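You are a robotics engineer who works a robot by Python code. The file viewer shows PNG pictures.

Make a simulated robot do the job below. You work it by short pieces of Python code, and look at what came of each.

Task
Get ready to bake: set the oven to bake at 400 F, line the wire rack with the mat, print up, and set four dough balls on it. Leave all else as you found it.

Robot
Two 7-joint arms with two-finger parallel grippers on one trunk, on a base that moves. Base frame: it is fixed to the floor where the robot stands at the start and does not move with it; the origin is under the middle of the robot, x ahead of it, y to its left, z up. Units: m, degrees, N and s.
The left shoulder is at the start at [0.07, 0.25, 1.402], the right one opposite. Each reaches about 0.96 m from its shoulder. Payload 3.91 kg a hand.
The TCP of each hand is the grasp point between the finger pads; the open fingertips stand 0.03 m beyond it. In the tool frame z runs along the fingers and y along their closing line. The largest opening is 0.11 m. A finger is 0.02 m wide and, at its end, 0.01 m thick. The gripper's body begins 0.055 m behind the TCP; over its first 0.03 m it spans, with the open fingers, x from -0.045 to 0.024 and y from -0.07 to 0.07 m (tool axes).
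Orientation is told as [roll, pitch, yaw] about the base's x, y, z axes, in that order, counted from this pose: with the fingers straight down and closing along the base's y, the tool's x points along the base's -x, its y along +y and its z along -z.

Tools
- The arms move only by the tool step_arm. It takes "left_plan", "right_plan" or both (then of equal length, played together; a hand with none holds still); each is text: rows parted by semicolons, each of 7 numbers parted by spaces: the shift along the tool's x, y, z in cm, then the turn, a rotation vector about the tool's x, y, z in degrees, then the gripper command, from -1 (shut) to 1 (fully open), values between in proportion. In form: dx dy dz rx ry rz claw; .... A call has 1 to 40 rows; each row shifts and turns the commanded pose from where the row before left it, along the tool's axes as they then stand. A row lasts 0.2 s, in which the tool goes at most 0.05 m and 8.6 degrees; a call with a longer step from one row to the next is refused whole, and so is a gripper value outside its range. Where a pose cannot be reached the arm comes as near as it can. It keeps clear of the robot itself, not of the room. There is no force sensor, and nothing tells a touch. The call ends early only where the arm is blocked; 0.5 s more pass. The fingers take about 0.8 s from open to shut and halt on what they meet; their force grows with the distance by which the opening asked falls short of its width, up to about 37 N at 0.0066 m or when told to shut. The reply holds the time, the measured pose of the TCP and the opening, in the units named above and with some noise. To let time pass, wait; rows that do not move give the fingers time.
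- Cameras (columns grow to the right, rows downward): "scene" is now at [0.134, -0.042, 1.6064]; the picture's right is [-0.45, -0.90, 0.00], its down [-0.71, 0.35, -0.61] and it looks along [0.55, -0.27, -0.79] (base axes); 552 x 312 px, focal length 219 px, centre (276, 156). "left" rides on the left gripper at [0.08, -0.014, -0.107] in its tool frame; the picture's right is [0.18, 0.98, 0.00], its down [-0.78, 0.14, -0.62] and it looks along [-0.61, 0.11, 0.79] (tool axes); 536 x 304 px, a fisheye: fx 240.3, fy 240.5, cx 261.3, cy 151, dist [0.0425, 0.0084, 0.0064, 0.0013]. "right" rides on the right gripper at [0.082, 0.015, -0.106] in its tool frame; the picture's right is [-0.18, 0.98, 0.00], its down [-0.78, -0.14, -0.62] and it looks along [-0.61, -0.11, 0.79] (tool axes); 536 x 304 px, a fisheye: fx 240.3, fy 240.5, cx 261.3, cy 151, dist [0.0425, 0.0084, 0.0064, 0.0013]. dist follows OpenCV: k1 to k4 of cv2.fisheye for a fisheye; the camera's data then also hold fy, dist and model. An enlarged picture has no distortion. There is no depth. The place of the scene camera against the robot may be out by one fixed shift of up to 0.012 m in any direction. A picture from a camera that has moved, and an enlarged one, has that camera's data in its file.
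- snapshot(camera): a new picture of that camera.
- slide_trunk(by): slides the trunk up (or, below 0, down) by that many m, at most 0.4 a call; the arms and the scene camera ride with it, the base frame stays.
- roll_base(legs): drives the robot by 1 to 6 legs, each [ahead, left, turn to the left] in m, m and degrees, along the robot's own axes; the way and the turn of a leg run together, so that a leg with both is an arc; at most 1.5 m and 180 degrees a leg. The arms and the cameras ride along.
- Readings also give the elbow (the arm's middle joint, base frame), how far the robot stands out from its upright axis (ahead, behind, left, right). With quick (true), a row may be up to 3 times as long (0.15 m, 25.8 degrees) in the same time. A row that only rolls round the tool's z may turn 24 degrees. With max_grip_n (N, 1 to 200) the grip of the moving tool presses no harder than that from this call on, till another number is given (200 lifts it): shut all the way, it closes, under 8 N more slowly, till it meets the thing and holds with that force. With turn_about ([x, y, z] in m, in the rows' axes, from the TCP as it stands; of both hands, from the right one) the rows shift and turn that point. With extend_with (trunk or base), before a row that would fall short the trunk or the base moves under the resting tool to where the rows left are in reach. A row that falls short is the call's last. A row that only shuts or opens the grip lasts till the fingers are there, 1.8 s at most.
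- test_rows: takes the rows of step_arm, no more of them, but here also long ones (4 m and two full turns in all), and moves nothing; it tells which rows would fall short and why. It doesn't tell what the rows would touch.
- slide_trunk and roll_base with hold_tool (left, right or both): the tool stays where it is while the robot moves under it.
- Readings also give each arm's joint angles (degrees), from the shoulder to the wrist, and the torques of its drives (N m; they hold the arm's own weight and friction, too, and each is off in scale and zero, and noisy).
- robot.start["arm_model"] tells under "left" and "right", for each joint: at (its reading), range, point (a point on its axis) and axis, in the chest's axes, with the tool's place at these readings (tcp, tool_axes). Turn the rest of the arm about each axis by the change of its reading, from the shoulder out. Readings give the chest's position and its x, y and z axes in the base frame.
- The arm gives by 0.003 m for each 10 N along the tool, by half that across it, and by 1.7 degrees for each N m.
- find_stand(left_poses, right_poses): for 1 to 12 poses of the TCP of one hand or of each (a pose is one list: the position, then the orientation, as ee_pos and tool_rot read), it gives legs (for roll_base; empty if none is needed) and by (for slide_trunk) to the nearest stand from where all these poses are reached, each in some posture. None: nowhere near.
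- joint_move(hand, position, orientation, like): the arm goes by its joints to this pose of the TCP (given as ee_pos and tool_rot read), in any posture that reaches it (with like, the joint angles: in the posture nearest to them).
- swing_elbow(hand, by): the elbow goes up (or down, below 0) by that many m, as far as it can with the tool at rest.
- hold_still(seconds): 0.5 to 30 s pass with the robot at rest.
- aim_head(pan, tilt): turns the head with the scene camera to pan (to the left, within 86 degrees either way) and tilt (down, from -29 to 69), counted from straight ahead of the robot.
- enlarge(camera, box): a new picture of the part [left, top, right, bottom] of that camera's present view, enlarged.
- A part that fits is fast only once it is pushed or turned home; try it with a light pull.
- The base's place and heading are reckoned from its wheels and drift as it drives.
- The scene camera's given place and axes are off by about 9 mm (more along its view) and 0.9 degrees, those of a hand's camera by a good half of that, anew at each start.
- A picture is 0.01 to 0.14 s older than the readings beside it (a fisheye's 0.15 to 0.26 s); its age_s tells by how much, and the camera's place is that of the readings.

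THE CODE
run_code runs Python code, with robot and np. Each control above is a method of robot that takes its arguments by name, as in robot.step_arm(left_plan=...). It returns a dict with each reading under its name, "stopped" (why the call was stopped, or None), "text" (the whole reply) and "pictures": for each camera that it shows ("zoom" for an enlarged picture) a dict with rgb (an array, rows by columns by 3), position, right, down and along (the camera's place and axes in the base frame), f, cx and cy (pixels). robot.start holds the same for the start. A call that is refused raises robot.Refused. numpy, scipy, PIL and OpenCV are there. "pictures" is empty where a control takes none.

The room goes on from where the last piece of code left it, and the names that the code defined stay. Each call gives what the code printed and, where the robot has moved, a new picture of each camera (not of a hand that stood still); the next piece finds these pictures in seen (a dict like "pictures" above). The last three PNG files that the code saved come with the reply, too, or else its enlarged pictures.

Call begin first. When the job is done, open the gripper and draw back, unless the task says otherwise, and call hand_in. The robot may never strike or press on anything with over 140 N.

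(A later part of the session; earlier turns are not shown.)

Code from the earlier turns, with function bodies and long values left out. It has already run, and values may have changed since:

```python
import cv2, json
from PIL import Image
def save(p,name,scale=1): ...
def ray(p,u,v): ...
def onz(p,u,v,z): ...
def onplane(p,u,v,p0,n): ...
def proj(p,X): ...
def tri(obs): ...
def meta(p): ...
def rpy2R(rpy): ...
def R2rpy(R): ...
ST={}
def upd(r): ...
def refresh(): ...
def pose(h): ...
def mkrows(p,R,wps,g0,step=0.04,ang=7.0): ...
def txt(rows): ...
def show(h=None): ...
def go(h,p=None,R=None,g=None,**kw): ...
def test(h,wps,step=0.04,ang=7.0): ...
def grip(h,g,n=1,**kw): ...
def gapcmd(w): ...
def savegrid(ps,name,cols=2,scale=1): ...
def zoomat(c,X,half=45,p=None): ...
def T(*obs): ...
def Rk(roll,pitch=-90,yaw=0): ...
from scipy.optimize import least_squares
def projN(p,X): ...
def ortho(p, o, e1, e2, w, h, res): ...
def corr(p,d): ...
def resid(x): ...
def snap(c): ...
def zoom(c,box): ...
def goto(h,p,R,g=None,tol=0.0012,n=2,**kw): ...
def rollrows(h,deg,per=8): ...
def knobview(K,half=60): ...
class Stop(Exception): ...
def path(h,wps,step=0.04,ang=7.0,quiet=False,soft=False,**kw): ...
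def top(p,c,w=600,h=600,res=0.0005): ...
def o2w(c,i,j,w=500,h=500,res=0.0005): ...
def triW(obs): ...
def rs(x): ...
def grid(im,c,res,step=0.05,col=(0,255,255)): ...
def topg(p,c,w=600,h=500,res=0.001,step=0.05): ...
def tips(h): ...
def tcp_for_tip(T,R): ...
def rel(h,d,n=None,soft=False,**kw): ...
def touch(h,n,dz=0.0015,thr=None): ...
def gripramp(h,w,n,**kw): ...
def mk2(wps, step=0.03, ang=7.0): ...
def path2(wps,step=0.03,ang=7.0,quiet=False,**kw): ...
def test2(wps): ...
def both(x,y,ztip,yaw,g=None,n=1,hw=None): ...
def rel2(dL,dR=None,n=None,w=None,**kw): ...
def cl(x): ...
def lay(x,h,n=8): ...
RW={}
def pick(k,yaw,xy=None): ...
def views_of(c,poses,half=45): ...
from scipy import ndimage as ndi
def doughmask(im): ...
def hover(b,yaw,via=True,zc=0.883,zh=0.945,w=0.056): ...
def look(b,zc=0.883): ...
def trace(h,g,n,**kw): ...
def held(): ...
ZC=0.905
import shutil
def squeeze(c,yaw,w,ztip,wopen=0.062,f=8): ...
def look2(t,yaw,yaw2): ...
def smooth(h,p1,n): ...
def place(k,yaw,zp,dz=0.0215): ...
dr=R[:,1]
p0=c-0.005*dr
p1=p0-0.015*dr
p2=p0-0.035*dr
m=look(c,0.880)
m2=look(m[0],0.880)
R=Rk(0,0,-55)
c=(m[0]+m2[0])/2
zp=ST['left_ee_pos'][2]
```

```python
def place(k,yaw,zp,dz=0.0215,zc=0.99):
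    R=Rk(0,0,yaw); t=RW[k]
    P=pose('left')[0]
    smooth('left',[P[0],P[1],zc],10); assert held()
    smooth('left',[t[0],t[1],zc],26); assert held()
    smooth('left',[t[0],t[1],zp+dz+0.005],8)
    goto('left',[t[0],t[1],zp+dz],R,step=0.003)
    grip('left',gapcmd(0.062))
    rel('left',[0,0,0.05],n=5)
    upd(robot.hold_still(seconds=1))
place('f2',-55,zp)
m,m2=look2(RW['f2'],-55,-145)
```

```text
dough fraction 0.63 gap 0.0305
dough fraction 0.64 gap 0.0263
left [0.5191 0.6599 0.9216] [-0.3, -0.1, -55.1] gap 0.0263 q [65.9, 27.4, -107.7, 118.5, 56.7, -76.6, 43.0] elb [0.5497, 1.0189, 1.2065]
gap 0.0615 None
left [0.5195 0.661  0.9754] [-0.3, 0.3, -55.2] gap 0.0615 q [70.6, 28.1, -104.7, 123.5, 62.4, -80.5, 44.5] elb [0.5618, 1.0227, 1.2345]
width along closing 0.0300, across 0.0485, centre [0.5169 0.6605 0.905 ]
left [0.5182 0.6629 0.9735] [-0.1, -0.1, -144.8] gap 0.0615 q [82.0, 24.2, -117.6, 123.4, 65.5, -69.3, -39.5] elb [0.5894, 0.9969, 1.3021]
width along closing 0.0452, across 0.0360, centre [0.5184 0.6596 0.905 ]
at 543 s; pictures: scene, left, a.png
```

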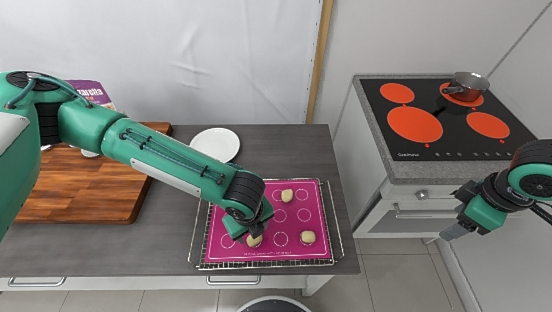

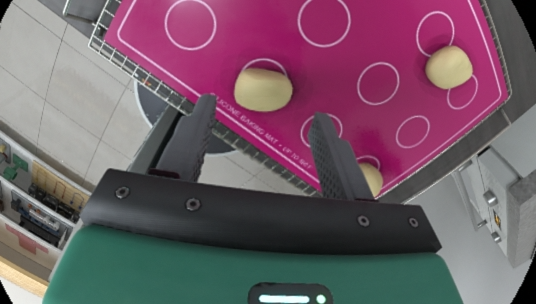

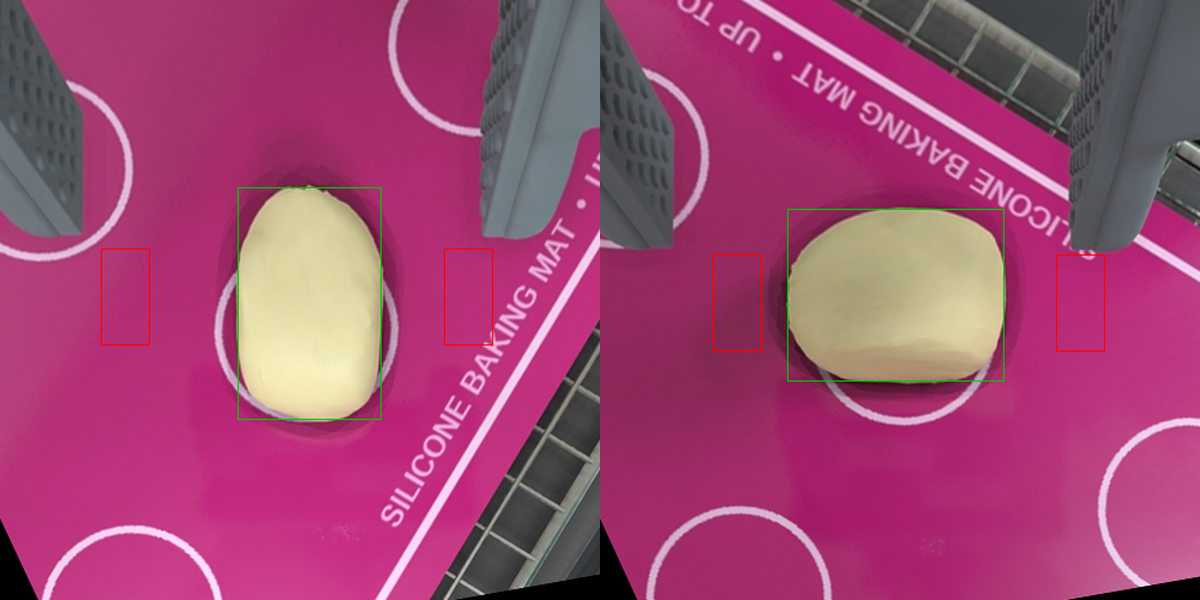

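```python
squeeze([0.5185,0.6603],-145,0.033,0.891)
refresh(); m=look(RW['f2'],ZC); shutil.copy('a.png','b.png')
rel('left',[0,0,0.015],n=1)
go('left',[0.659,0.566,0.985],Rk(0,0,-100))
m=hover([0.659,0.566],-100,False,zc=0.902,zh=0.972,w=0.062)
```

```text
left [0.5181 0.6609 0.9215] [0.5, 0.1, -145.4] gap 0.0615 q [77.5, 22.7, -120.9, 118.9, 59.7, -65.9, -39.5] elb [0.5859, 0.9879, 1.2722]
[(547.6, 0.0327)]
548.1 0.0326
548.6 0.0326
gap 0.0617 None
width along closing 0.0382, across 0.0387, centre [0.5195 0.6594 0.905 ]
left [0.6572 0.5649 0.9832] [-0.3, 0.2, -99.7] gap 0.0617 q [80.2, 12.1, -106.4, 95.2, 78.4, -72.9, -13.9] elb [0.6131, 0.9186, 1.288]
left [0.6603 0.5656 0.9712] [-0.1, 0.1, -99.9] gap 0.0617 q [79.1, 11.8, -106.8, 94.0, 77.3, -72.1, -14.4] elb [0.6123, 0.9147, 1.2791]
width along closing 0.0455, across 0.0395, centre [0.6614 0.5657 0.902 ]
at 556 s; pictures: scene, left, c.png, b.png, a.png
```

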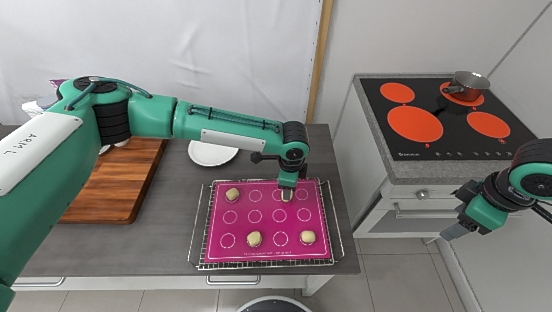

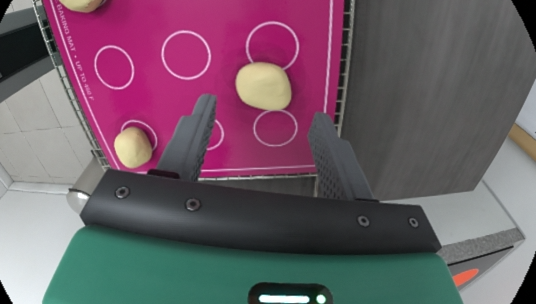

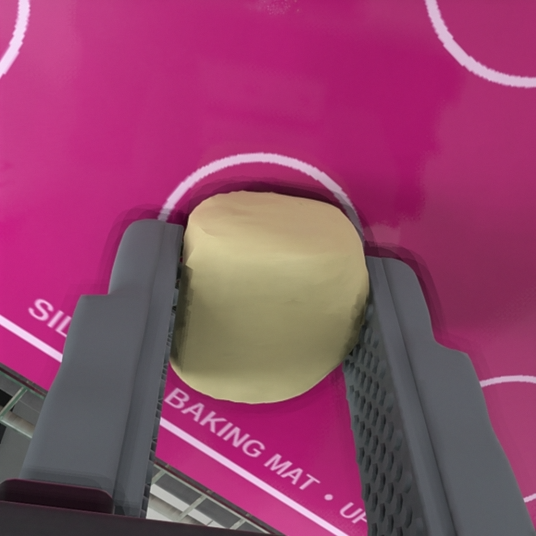

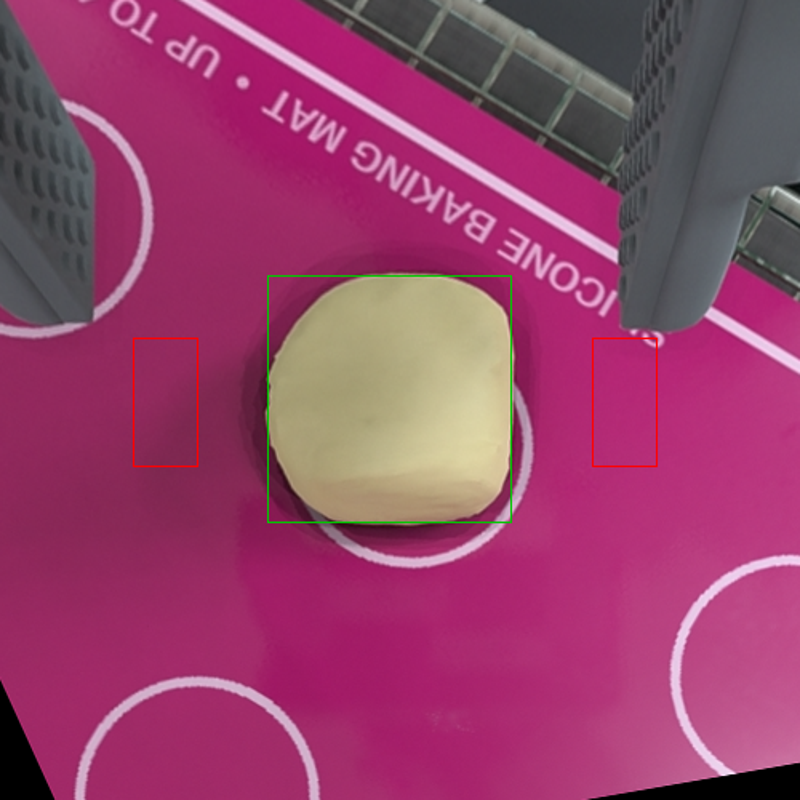

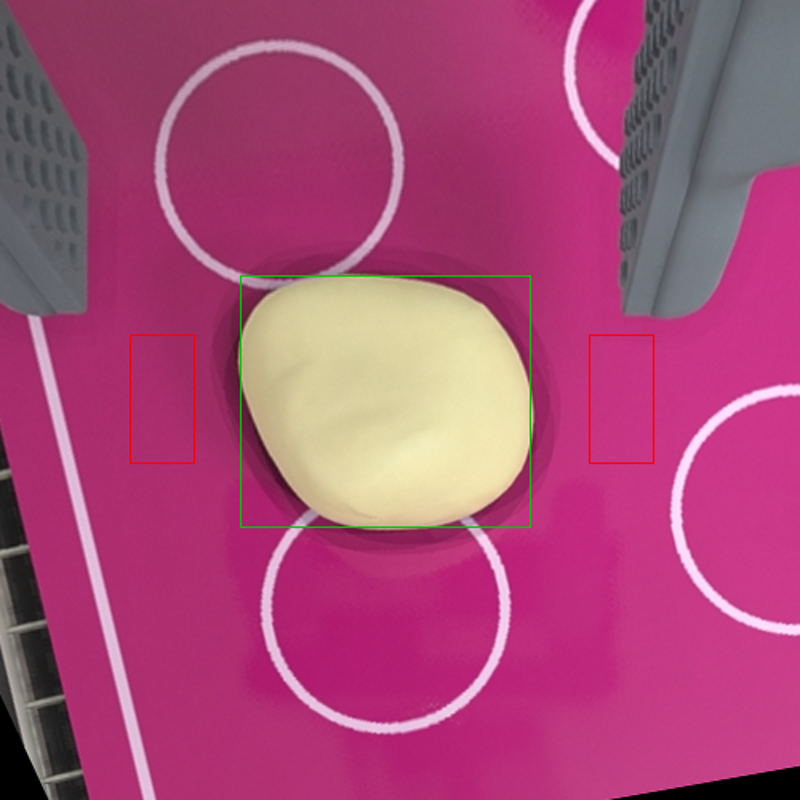

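```python
R=Rk(0,0,-120); c=np.array([0.6605,0.566]); t=RW['b3']
goto('left',[c[0],c[1],0.96],R)
goto('left',[c[0],c[1],0.9212],R,step=0.01)
trace('left',gapcmd(0.046),1,max_grip_n=1)
trace('left',gapcmd(0.035),2)
trace('left',-1,2)
zp=ST['left_ee_pos'][2]
rel('left',[0,0,0.008],n=3); held()
smooth('left',[t[0],t[1],zp+0.008],6); held()
goto('left',[t[0],t[1],zp],R,step=0.003)
grip('left',gapcmd(0.062))
rel('left',[0,0,0.05],n=5); upd(robot.hold_still(seconds=1))
m,m2=look2(t,-120,-30)
```

```text
left [0.6603 0.5672 0.9597] [0.1, 0.0, -119.8] gap 0.0617 q [79.4, 11.5, -109.0, 93.4, 77.3, -69.6, -34.1] elb [0.6092, 0.9082, 1.2851]
left [0.6616 0.5673 0.9206] [-0.1, 0.0, -119.8] gap 0.0617 q [75.9, 10.4, -110.4, 89.7, 75.0, -67.6, -35.3] elb [0.6038, 0.9066, 1.2593]
[(561.6, 0.0437)]
[(562.3, 0.0379), (562.6, 0.0379)]
[(563.0, 0.038), (563.3, 0.038)]
dough fraction 0.58 gap 0.0337
dough fraction 0.62 gap 0.0337
left [0.6663 0.5927 0.9205] [-0.2, -0.2, -120.0] gap 0.0337 q [76.2, 13.6, -111.0, 91.2, 75.0, -66.5, -37.2] elb [0.6005, 0.925, 1.264]
gap 0.0626 None
left [0.6665 0.5939 0.9742] [0.1, 0.0, -120.1] gap 0.0626 q [80.6, 15.1, -108.8, 95.7, 77.8, -70.0, -36.1] elb [0.6066, 0.9382, 1.2944]
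width along closing 0.0375, across 0.0420, centre [0.6671 0.5922 0.905 ]
left [0.6672 0.5938 0.9739] [0.1, -0.1, -29.8] gap 0.0626 q [75.9, 16.5, -102.3, 96.0, 74.2, -75.4, 52.9] elb [0.5981, 0.9462, 1.2643]
width along closing 0.0393, across 0.0425, centre [0.6652 0.592  0.905 ]
at 576 s; pictures: scene, left, a.png
```

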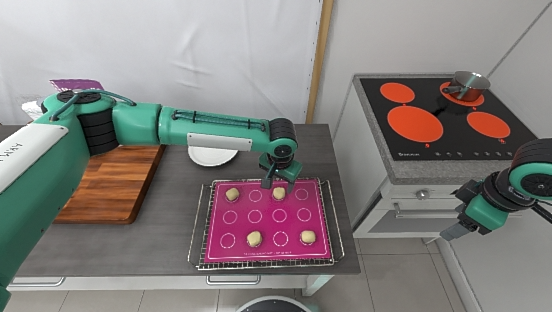

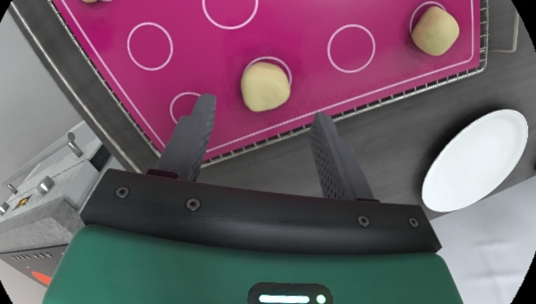

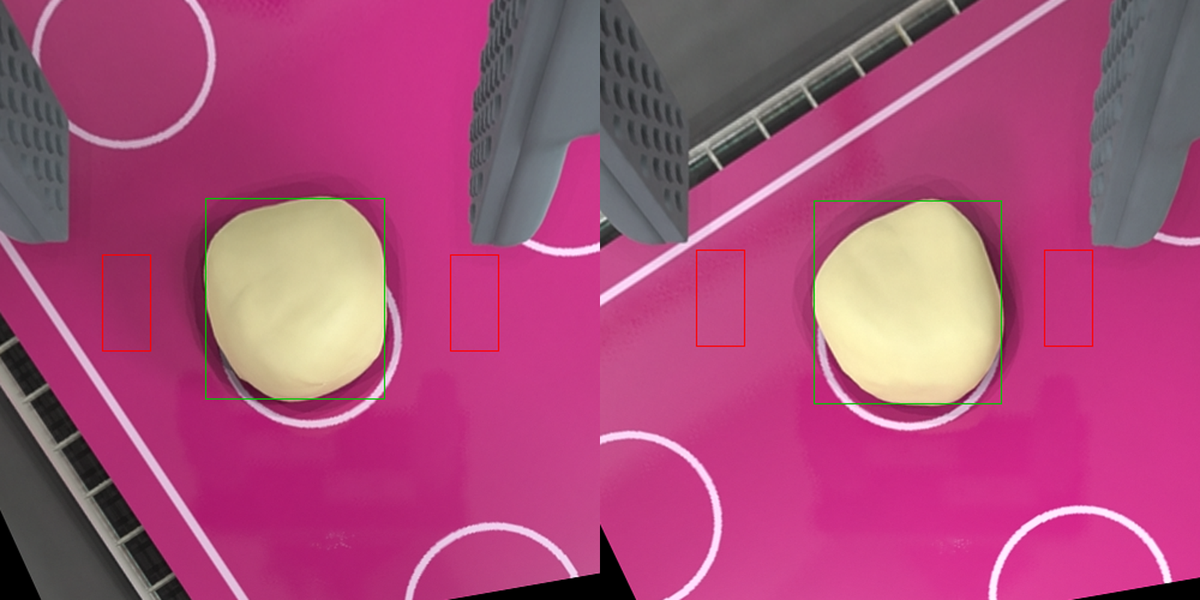

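```python
rel('left',[0,0,0.03],n=2)
path('left',[([0.80,0.86,1.01],Rk(0,0,-30))]); refresh()
cP=np.array([0.877,0.855,0.881]); P1=snap('left')
go('left',[0.877,0.93,1.0],Rk(0,0,-90),g=gapcmd(0.06)); refresh(); P2=snap('left')
def fitplate(p,c):
    im=top(p,c,600,600,0.0005); f=im.astype(int); mk=(f.min(2)>150)&(f.max(2)-f.min(2)<25)
    mk=ndi.binary_opening(mk,iterations=2); lab,n=ndi.label(mk); sz=ndi.sum(mk,lab,range(1,n+1)); mk=ndi.binary_fill_holes(lab==1+np.argmax(sz))
    e=mk&~ndi.binary_erosion(mk); jj,ii=np.nonzero(e)
    s=least_squares(lambda x:np.hypot(ii-x[0],jj-x[1])-200,[300,300],loss='cauchy',f_scale=2)
    cv2.circle(im,(int(s.x[0]),int(s.x[1])),200,(255,0,0),1)
    X=o2w(c,*s.x,w=600,h=600); print('plate',X); return X,grid(im,c,0.0005)
X1,i1=fitplate(P1,cP); X2,i2=fitplate(P2,cP)
savegrid([i1,i2],'a.png')
```

```text
left [0.8028 0.8585 1.007 ] [-0.3, 0.0, -30.4] gap 0.0626 q [80.9, 40.4, -100.0, 84.1, 84.7, -73.3, 14.3] elb [0.5322, 1.0937, 1.3056]
left [0.8766 0.93   1.0028] [0.1, -0.3, -89.9] gap 0.0599 q [79.1, 36.8, -97.1, 63.3, 88.4, -73.5, -62.9] elb [0.5481, 1.0732, 1.2989]
plate [0.8806 0.8541 0.881 ]
plate [0.8785 0.8534 0.881 ]
at 582 s; pictures: scene, left, a.png
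```

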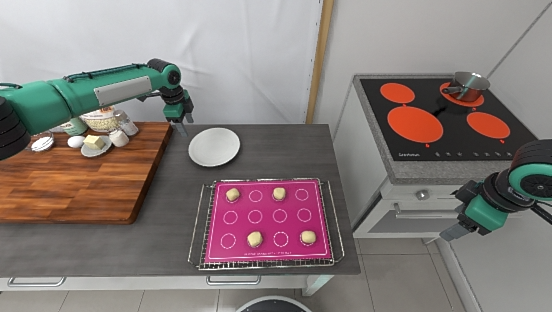

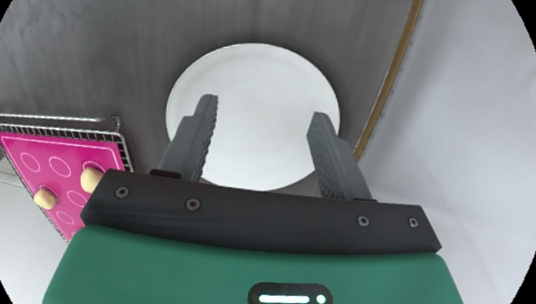

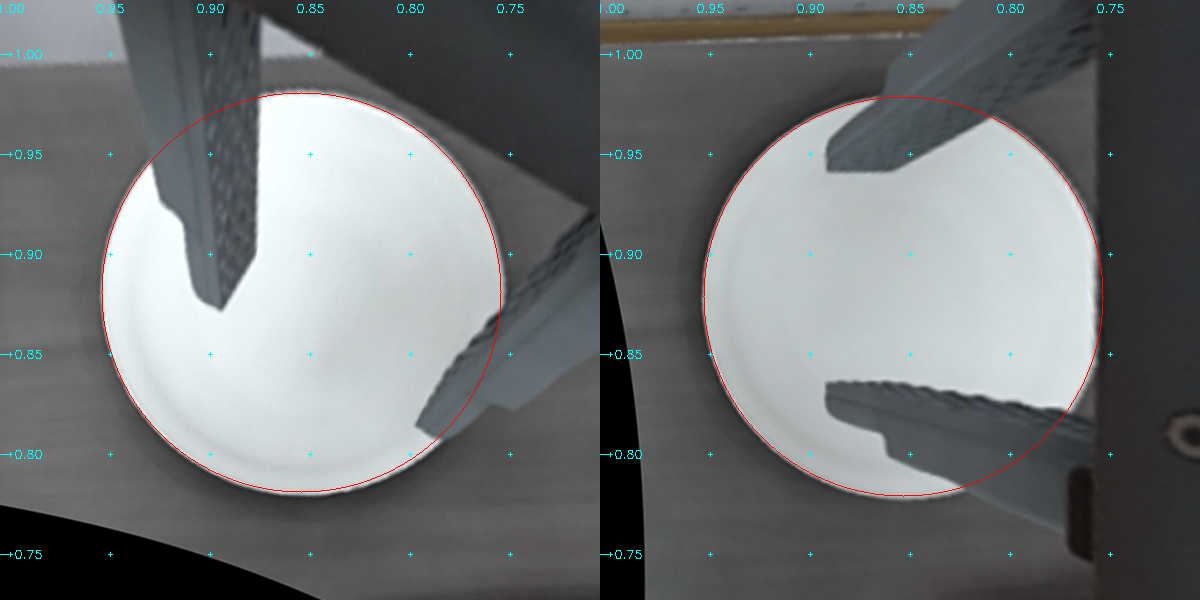

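```python
R=Rk(0,0,-90)
test('left',[([0.879,0.974,0.96],R),([0.879,0.974,0.899],R),([0.880,0.751,0.899],R)])
goto('left',[0.879,0.974,0.95],R,step=0.02)
goto('left',[0.879,0.974,0.8995],R,step=0.01)
smooth('left',[0.8795,0.86,0.8995],22); show('left')
save(zoom('scene',[170,110,350,215]),'a.png',2)
```

```text
every row is in reach
left [0.8798 0.9734 0.9497] [0.0, 0.4, -90.4] gap 0.0599 q [74.4, 36.1, -97.3, 55.0, 88.6, -69.2, -70.5] elb [0.5416, 1.0701, 1.274]
left [0.8789 0.9751 0.9005] [0.3, -0.2, -90.3] gap 0.0599 q [70.9, 33.1, -98.5, 48.8, 90.3, -64.8, -73.9] elb [0.5457, 1.0539, 1.2501]
left [0.8806 0.8614 0.8999] [0.3, -0.1, -90.3] gap 0.0597 q [71.7, 25.7, -99.8, 52.9, 87.0, -65.6, -61.5] elb [0.5723, 1.0069, 1.245]
at 591 s; pictures: scene, left, a.png
```

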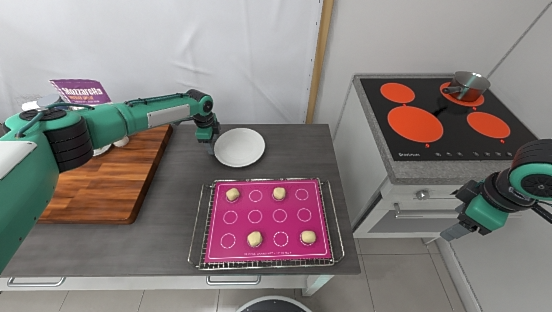

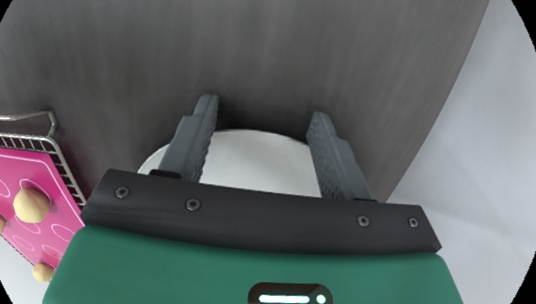

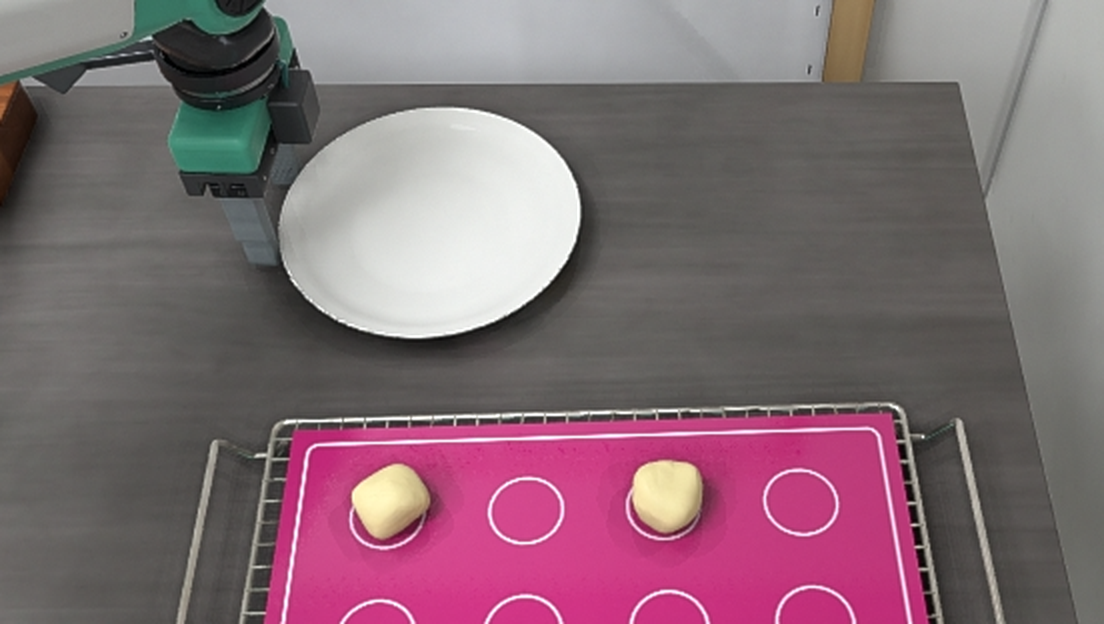

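```python
smooth('left',[0.880,0.751,0.8995],22)
rel('left',[0,0.012,0],n=2); rel('left',[0,0,0.10],n=5); refresh()
X1,i1=fitplate(snap('left'),np.array([0.88,0.646,0.881])); Image.fromarray(i1).save('a.png')
wp=[([0.70,0.84,1.04],Rk(0,-20,-90),1),([0.60,0.84,1.0],Rk(0,-50,-90))]
test('left',wp)
```

```text
plate [0.8763 0.6399 0.881 ]
every row is in reach
at 599 s; pictures: scene, left, a.png
```

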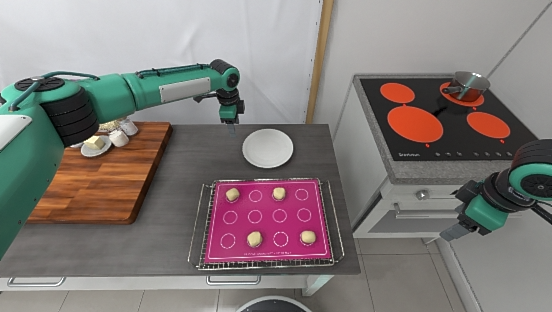

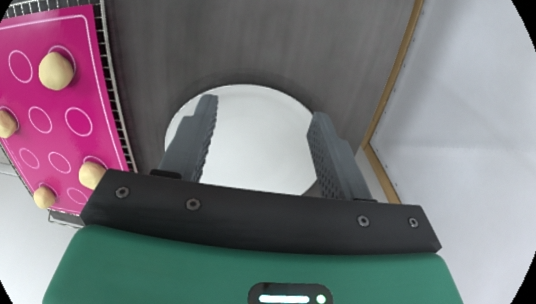

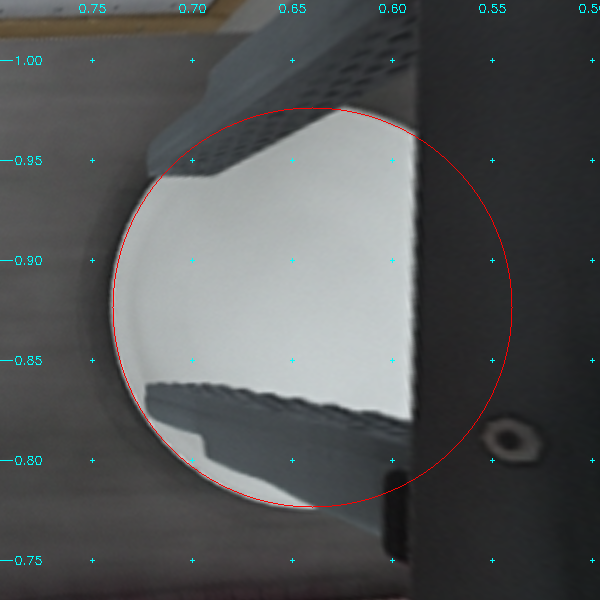

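```python
path('left',[([0.70,0.84,1.04],Rk(0,-20,-90),1),([0.60,0.82,0.985],Rk(0,-45,-90))]); refresh()
def side(p,c,res=0.0002,N=350):
    c=np.array([c[0],c[1],0.905]); d=c-np.array(p['position']); d/=np.linalg.norm(d)
    e1=np.cross(d,[0,0,1]); e1/=np.linalg.norm(e1); e2=np.cross(d,e1)
    im=ortho(p,c,e1,e2,N,N,res); mk=ndi.binary_opening(doughmask(im),iterations=2); lab,n=ndi.label(mk)
    if lab[N//2,N//2]:
        jj,ii=np.nonzero(lab==lab[N//2,N//2]); print('elev %.0f  wide %.4f tall %.4f'%(np.degrees(-np.arcsin(d[2])),np.ptp(ii)*res,np.ptp(jj)*res))
    return im
keys=['b1','b3','f2','f4']
s1=[side(zoomat('left',RW[k]+[0,0,0.018],40),RW[k]) for k in keys]
s2=[side(zoomat('scene',RW[k]+[0,0,0.018],25),RW[k]) for k in keys]
savegrid(s1+s2,'a.png',cols=4)
```

```text
left [0.6001 0.8217 0.9867] [0.4, -44.8, -90.3] gap 0.11 q [58.8, 66.7, -91.8, 113.2, 109.7, -38.5, -67.2] elb [0.3721, 1.2096, 1.2711]
elev 26  wide 0.0342 tall 0.0336
elev 16  wide 0.0392 tall 0.0298
elev 20  wide 0.0414 tall 0.0302
elev 13  wide 0.0328 tall 0.0332
elev 60  wide 0.0404 tall 0.0366
elev 61  wide 0.0386 tall 0.0390
elev 72  wide 0.0408 tall 0.0384
elev 70  wide 0.0416 tall 0.0354
at 601 s; pictures: scene, left, a.png
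```

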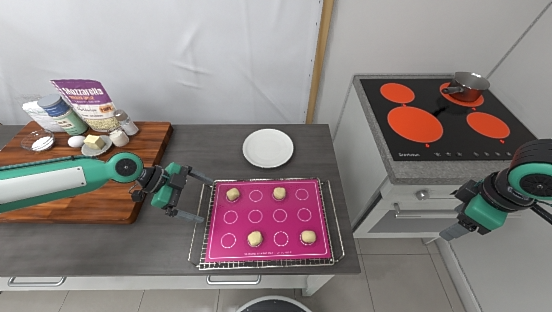

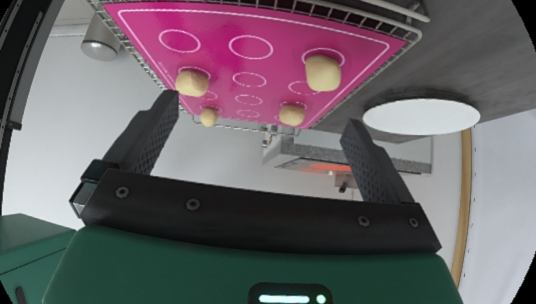

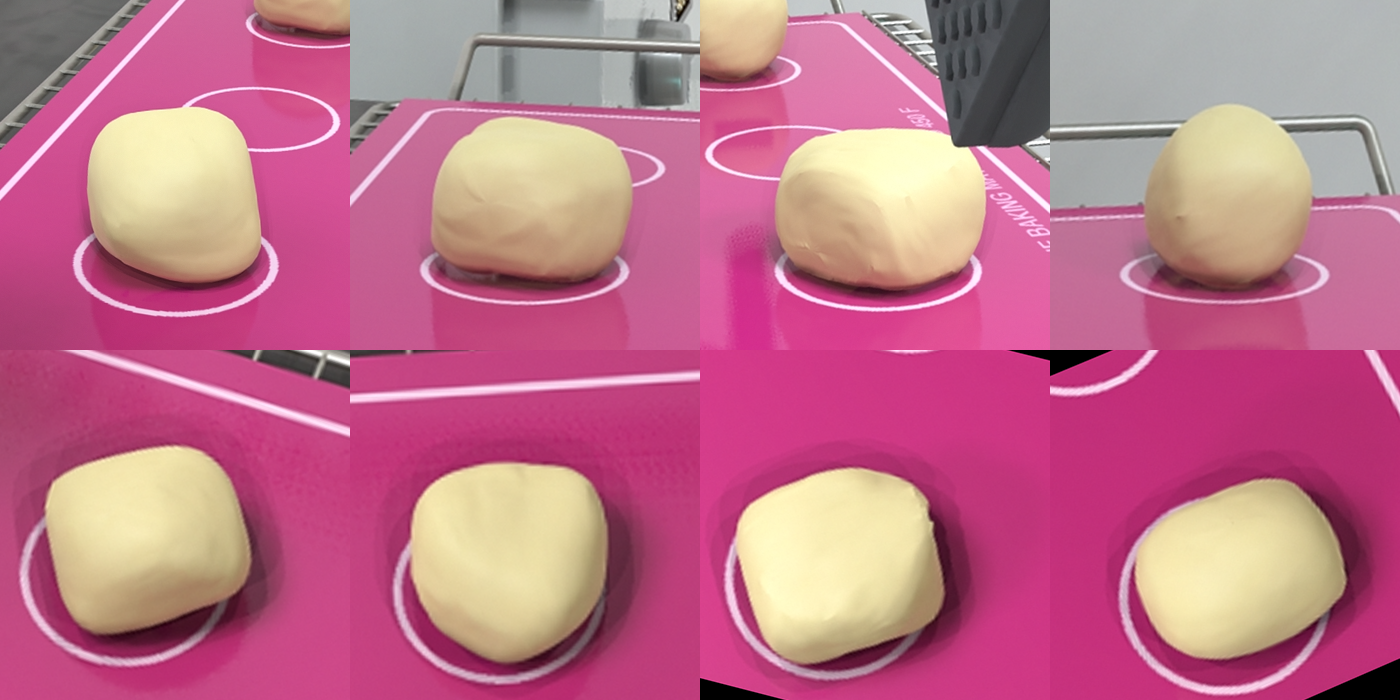

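```python
import io,contextlib
path('left',[([0.62,0.78,1.03],Rk(0,0,-90),gapcmd(0.06))])
def touchup(k,yaws,lim=0.0382,w=0.0335):
    t=RW[k]
    for yaw in yaws:
        with contextlib.redirect_stdout(io.StringIO()):
            go('left',[t[0],t[1],0.98],Rk(0,0,yaw),g=gapcmd(0.06)); goto('left',[t[0],t[1],0.974],Rk(0,0,yaw)); refresh(); m=look(t,0.903)
        print(k,yaw,'width %.4f across %.4f'%m[1:],m[0])
        if m[1]>lim and m[1]<0.05 and np.linalg.norm((m[0]-t)[:2])<0.012:
            with contextlib.redirect_stdout(io.StringIO()):
                squeeze(m[0],yaw,w,0.8915,wopen=0.06); refresh(); m=look(t,0.903)
            print('   -> width %.4f across %.4f'%m[1:],m[0])
touchup('b1',[-100,-10]); touchup('f2',[-10,-100])
save(zoom('scene',[190,170,360,280]),'b.png',2)
```

```text
left [0.6192 0.7792 1.0292] [-0.1, 0.0, -89.9] gap 0.0831 q [78.9, 45.8, -100.7, 119.2, 73.8, -77.6, -14.4] elb [0.5067, 1.1246, 1.3065]
b1 -100 width 0.0398 across 0.0430 [0.6585 0.7446 0.903 ]
   -> width 0.0370 across 0.0440 [0.6577 0.7437 0.903 ]
b1 -10 width 0.0423 across 0.0415 [0.6561 0.7431 0.903 ]
   -> width 0.0380 across 0.0440 [0.6564 0.7421 0.903 ]
f2 -10 width 0.0415 across 0.0435 [0.5176 0.6598 0.903 ]
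   -> width 0.0385 across 0.0442 [0.5178 0.66   0.903 ]
f2 -100 width 0.0425 across 0.0415 [0.519  0.6603 0.903 ]
   -> width 0.0382 across 0.0435 [0.5199 0.6592 0.903 ]
at 652 s; pictures: scene, left, c.png, a.png, b.png
```

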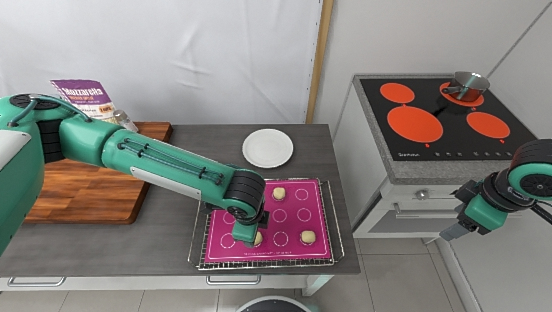

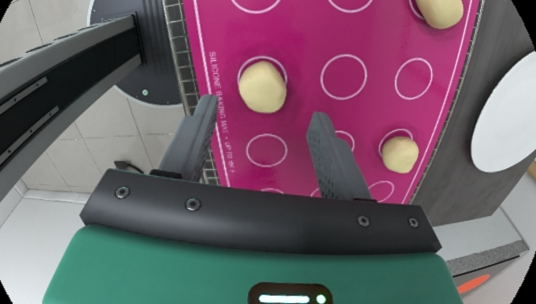

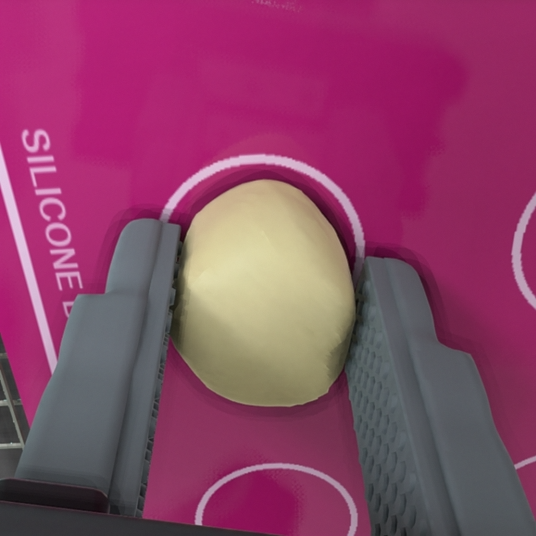

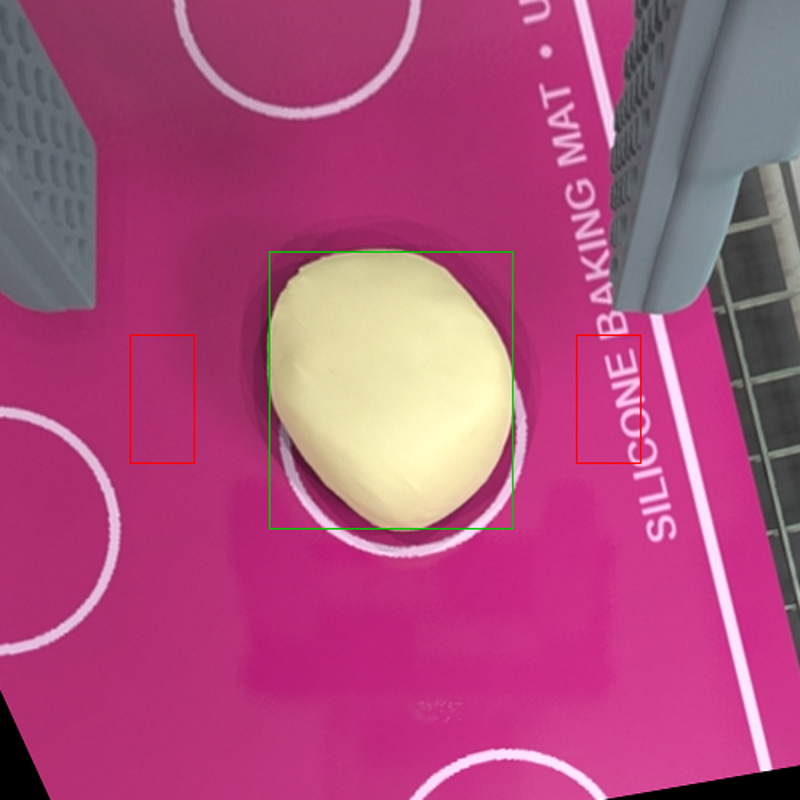

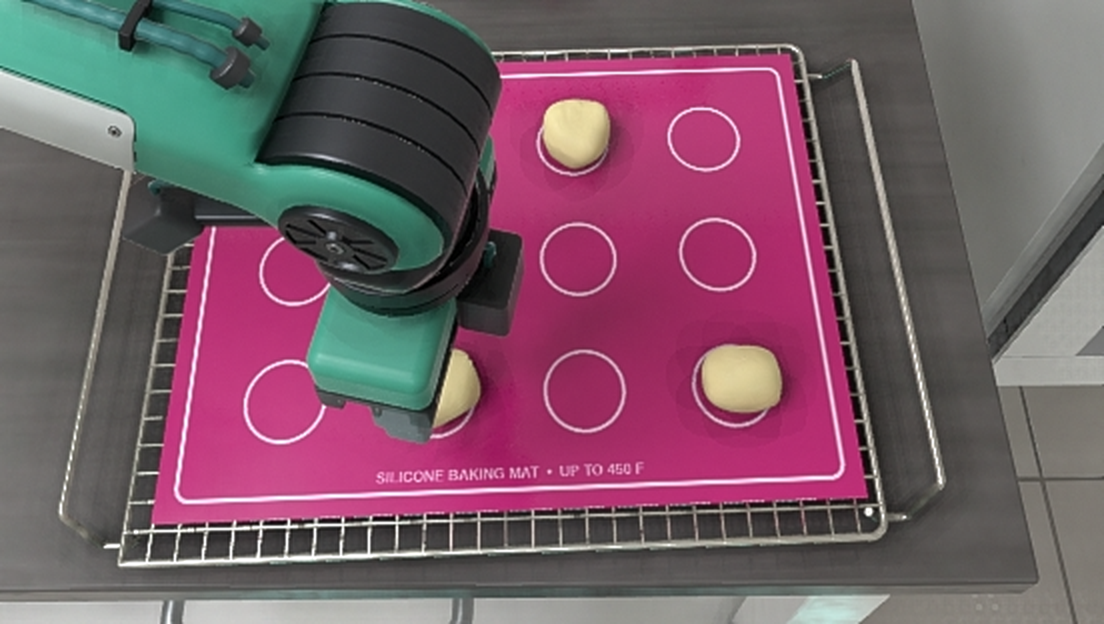

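```python
touchup('f4',[7],w=0.032); touchup('b3',[-30],w=0.032)
path('left',[([0.63,0.72,1.04],Rk(0,-10,-70),1),([0.60,0.82,0.985],Rk(0,-45,-90))]); refresh()
s1=[side(zoomat('left',RW[k]+[0,0,0.018],40),RW[k]) for k in keys]
s2=[side(zoomat('scene',RW[k]+[0,0,0.018],25),RW[k]) for k in keys]
savegrid(s1+s2,'b.png',cols=4)
import os; os.remove('a.png'); os.remove('c.png')
```

```text
f4 7 width 0.0398 across 0.0353 [0.5278 0.5051 0.903 ]
   -> width 0.0372 across 0.0362 [0.5297 0.5041 0.903 ]
b3 -30 width 0.0395 across 0.0428 [0.667  0.5923 0.903 ]
   -> width 0.0360 across 0.0450 [0.6667 0.5916 0.903 ]
left [0.6018 0.821  0.9863] [0.0, -45.0, -90.1] gap 0.11 q [55.8, 66.3, -88.4, 112.7, 108.9, -39.7, -66.8] elb [0.37, 1.2095, 1.263]
elev 26  wide 0.0350 tall 0.0332
elev 16  wide 0.0394 tall 0.0300
elev 20  wide 0.0386 tall 0.0308
elev 13  wide 0.0334 tall 0.0360
elev 60  wide 0.0404 tall 0.0374
elev 62  wide 0.0382 tall 0.0404
elev 72  wide 0.0414 tall 0.0366
elev 70  wide 0.0408 tall 0.0358
at 680 s; pictures: scene, left, b.png
```

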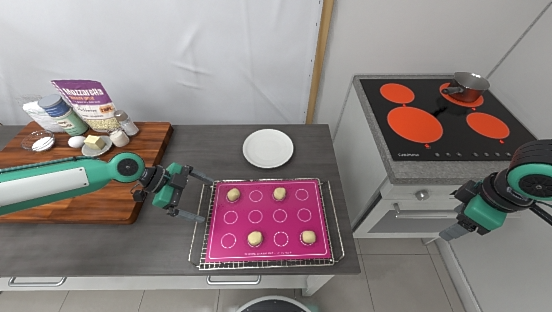

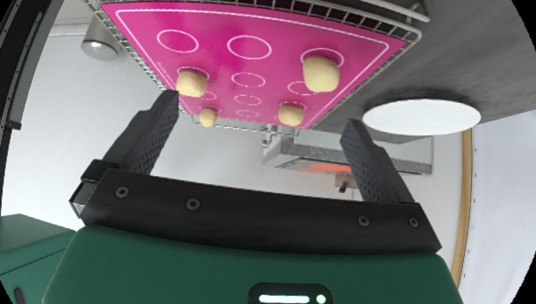

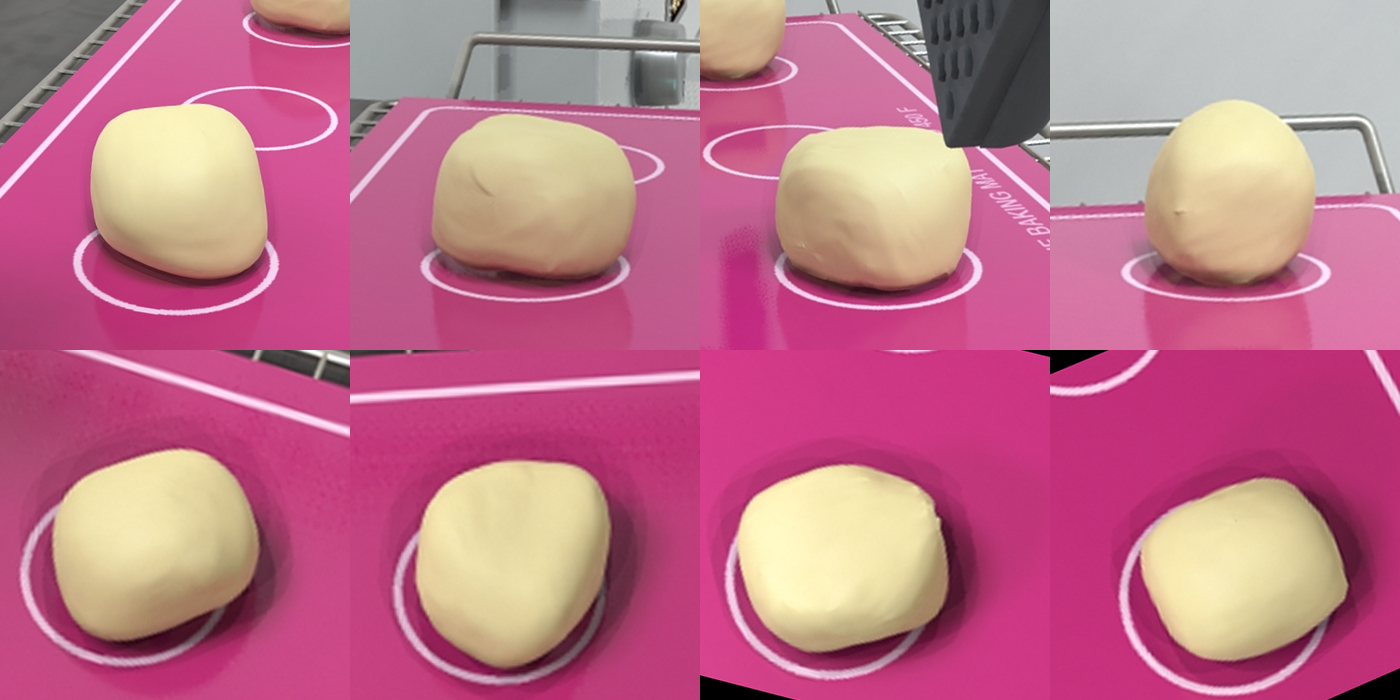

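```python
go('left',[0.60,0.92,1.12],Rk(0,-10,-45),g=1)
grip('right',1,max_grip_n=200)
go('right',[0.55,0.26,1.14],Rk(0,0,20))
r=upd(robot.roll_base(legs=[[-0.17,0,0]])); print(r['stopped'],ST['robot x, y, heading'])
upd(robot.hold_still(seconds=3)); show()
s=snap('scene'); save(s,'a.png',2)
save(zoomat('scene',[0.70,0.63,0.88],95,s),'b.png',2)
save(zoomat('right',[0.733,-0.11,0.807],75),'c.png',1.6)
```

```text
left [0.6008 0.9201 1.1191] [0.1, -10.2, -45.2] gap 0.11 q [77.1, 74.9, -86.4, 129.2, 79.9, -75.1, 9.3] elb [0.3392, 1.2288, 1.3404]
gap 0.1102 None
right [0.5531 0.2621 1.1396] [0.0, 0.2, 20.4] gap 0.1102 q [56.7, 76.2, -60.4, 134.1, 82.6, -93.3, 35.8] elb [0.3268, -0.0348, 1.311]
None [-0.0172, 0.5982, 0.4]
left [0.4286 0.917  1.1175] [0.1, -10.2, -45.1] gap 0.11 q [77.1, 74.8, -86.4, 129.2, 79.9, -75.1, 9.4] elb [0.1731, 1.2279, 1.3361]
right [0.3823 0.2587 1.1386] [0.0, 0.2, 20.4] gap 0.1102 q [56.8, 76.2, -60.4, 134.1, 82.6, -93.3, 35.8] elb [0.1593, -0.0372, 1.3134]
at 690 s; pictures: scene, right, left, a.png, b.png, c.png
```

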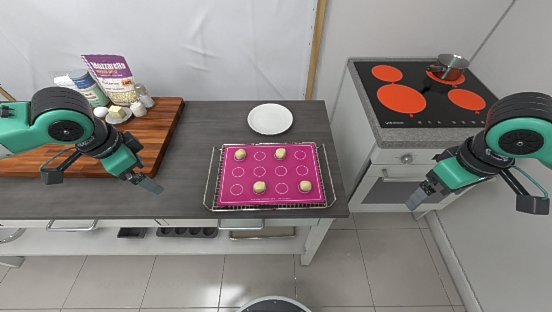

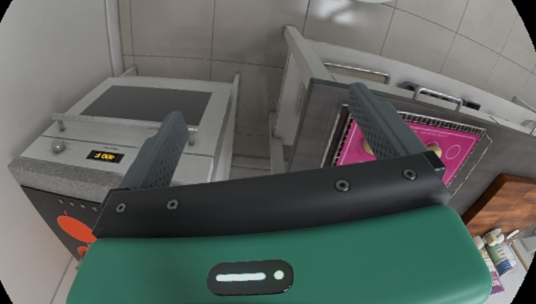

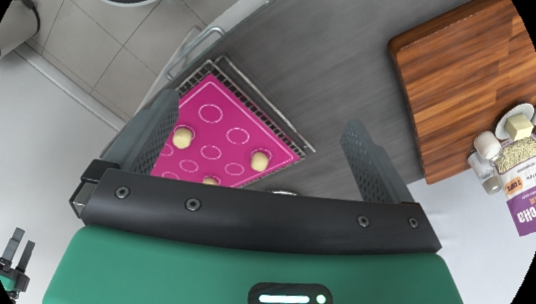

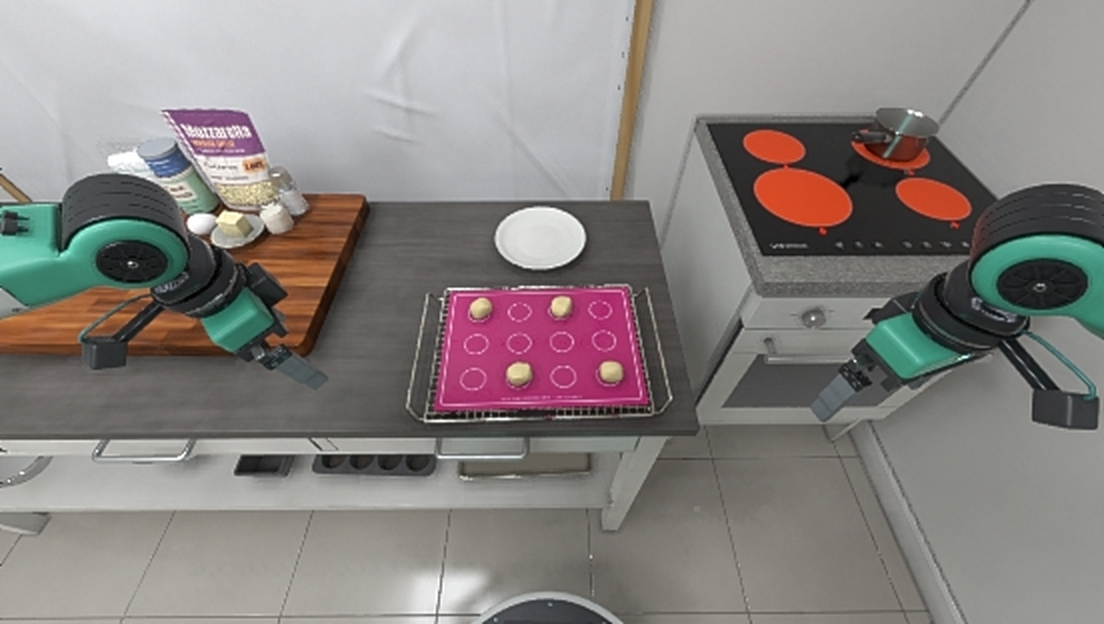

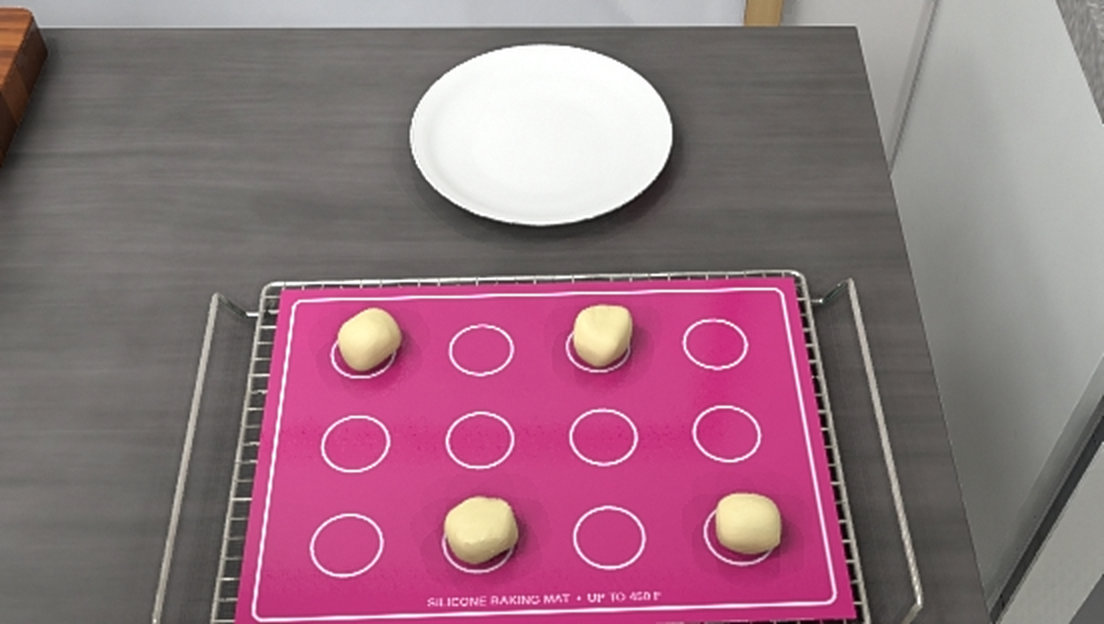

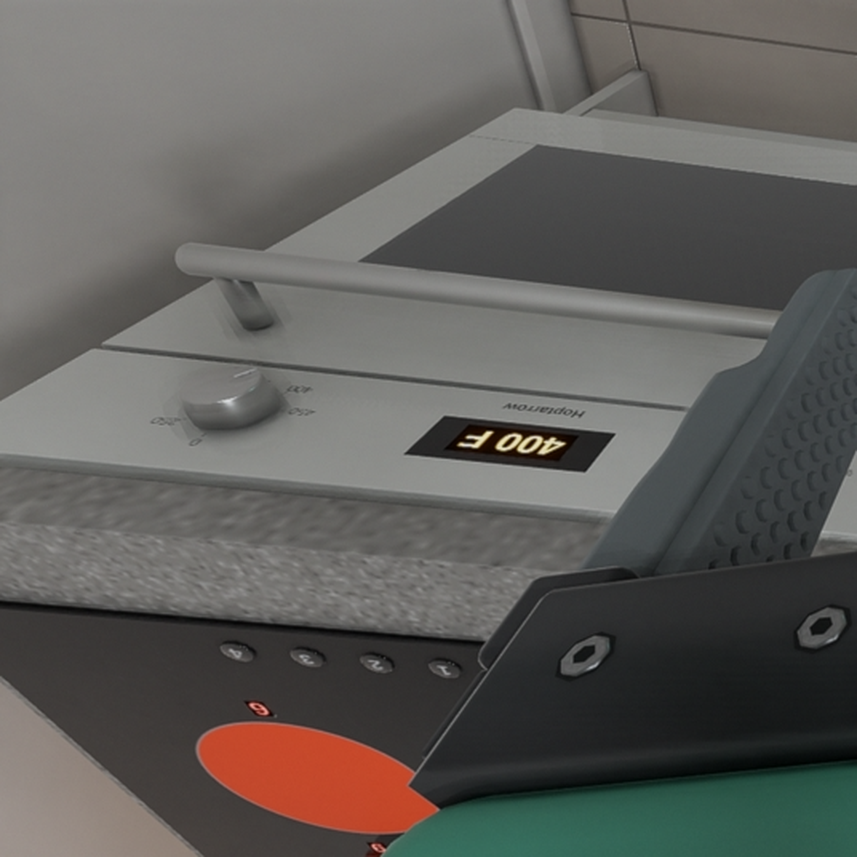

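```python
save(zoom('scene',[385,145,430,172]),'a.png',1.6)
```

```text
at 690 s; pictures: a.png
```

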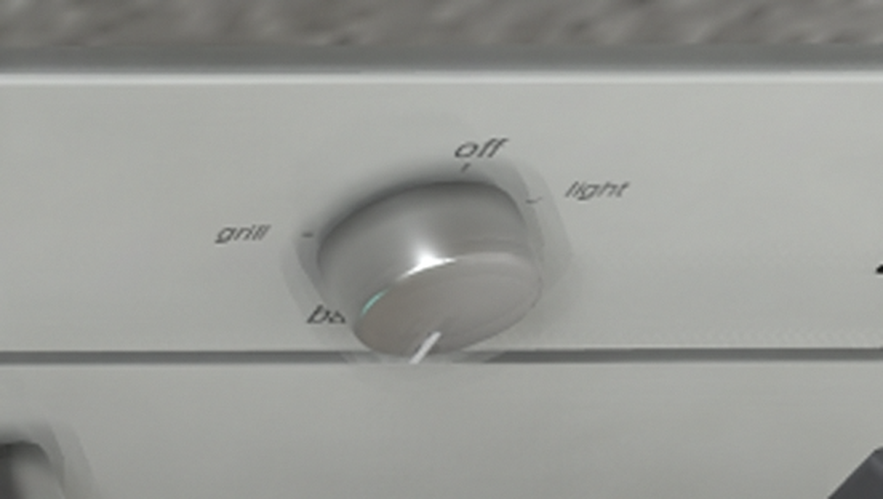

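Request:
hand_in()

```text
Handed in.
```

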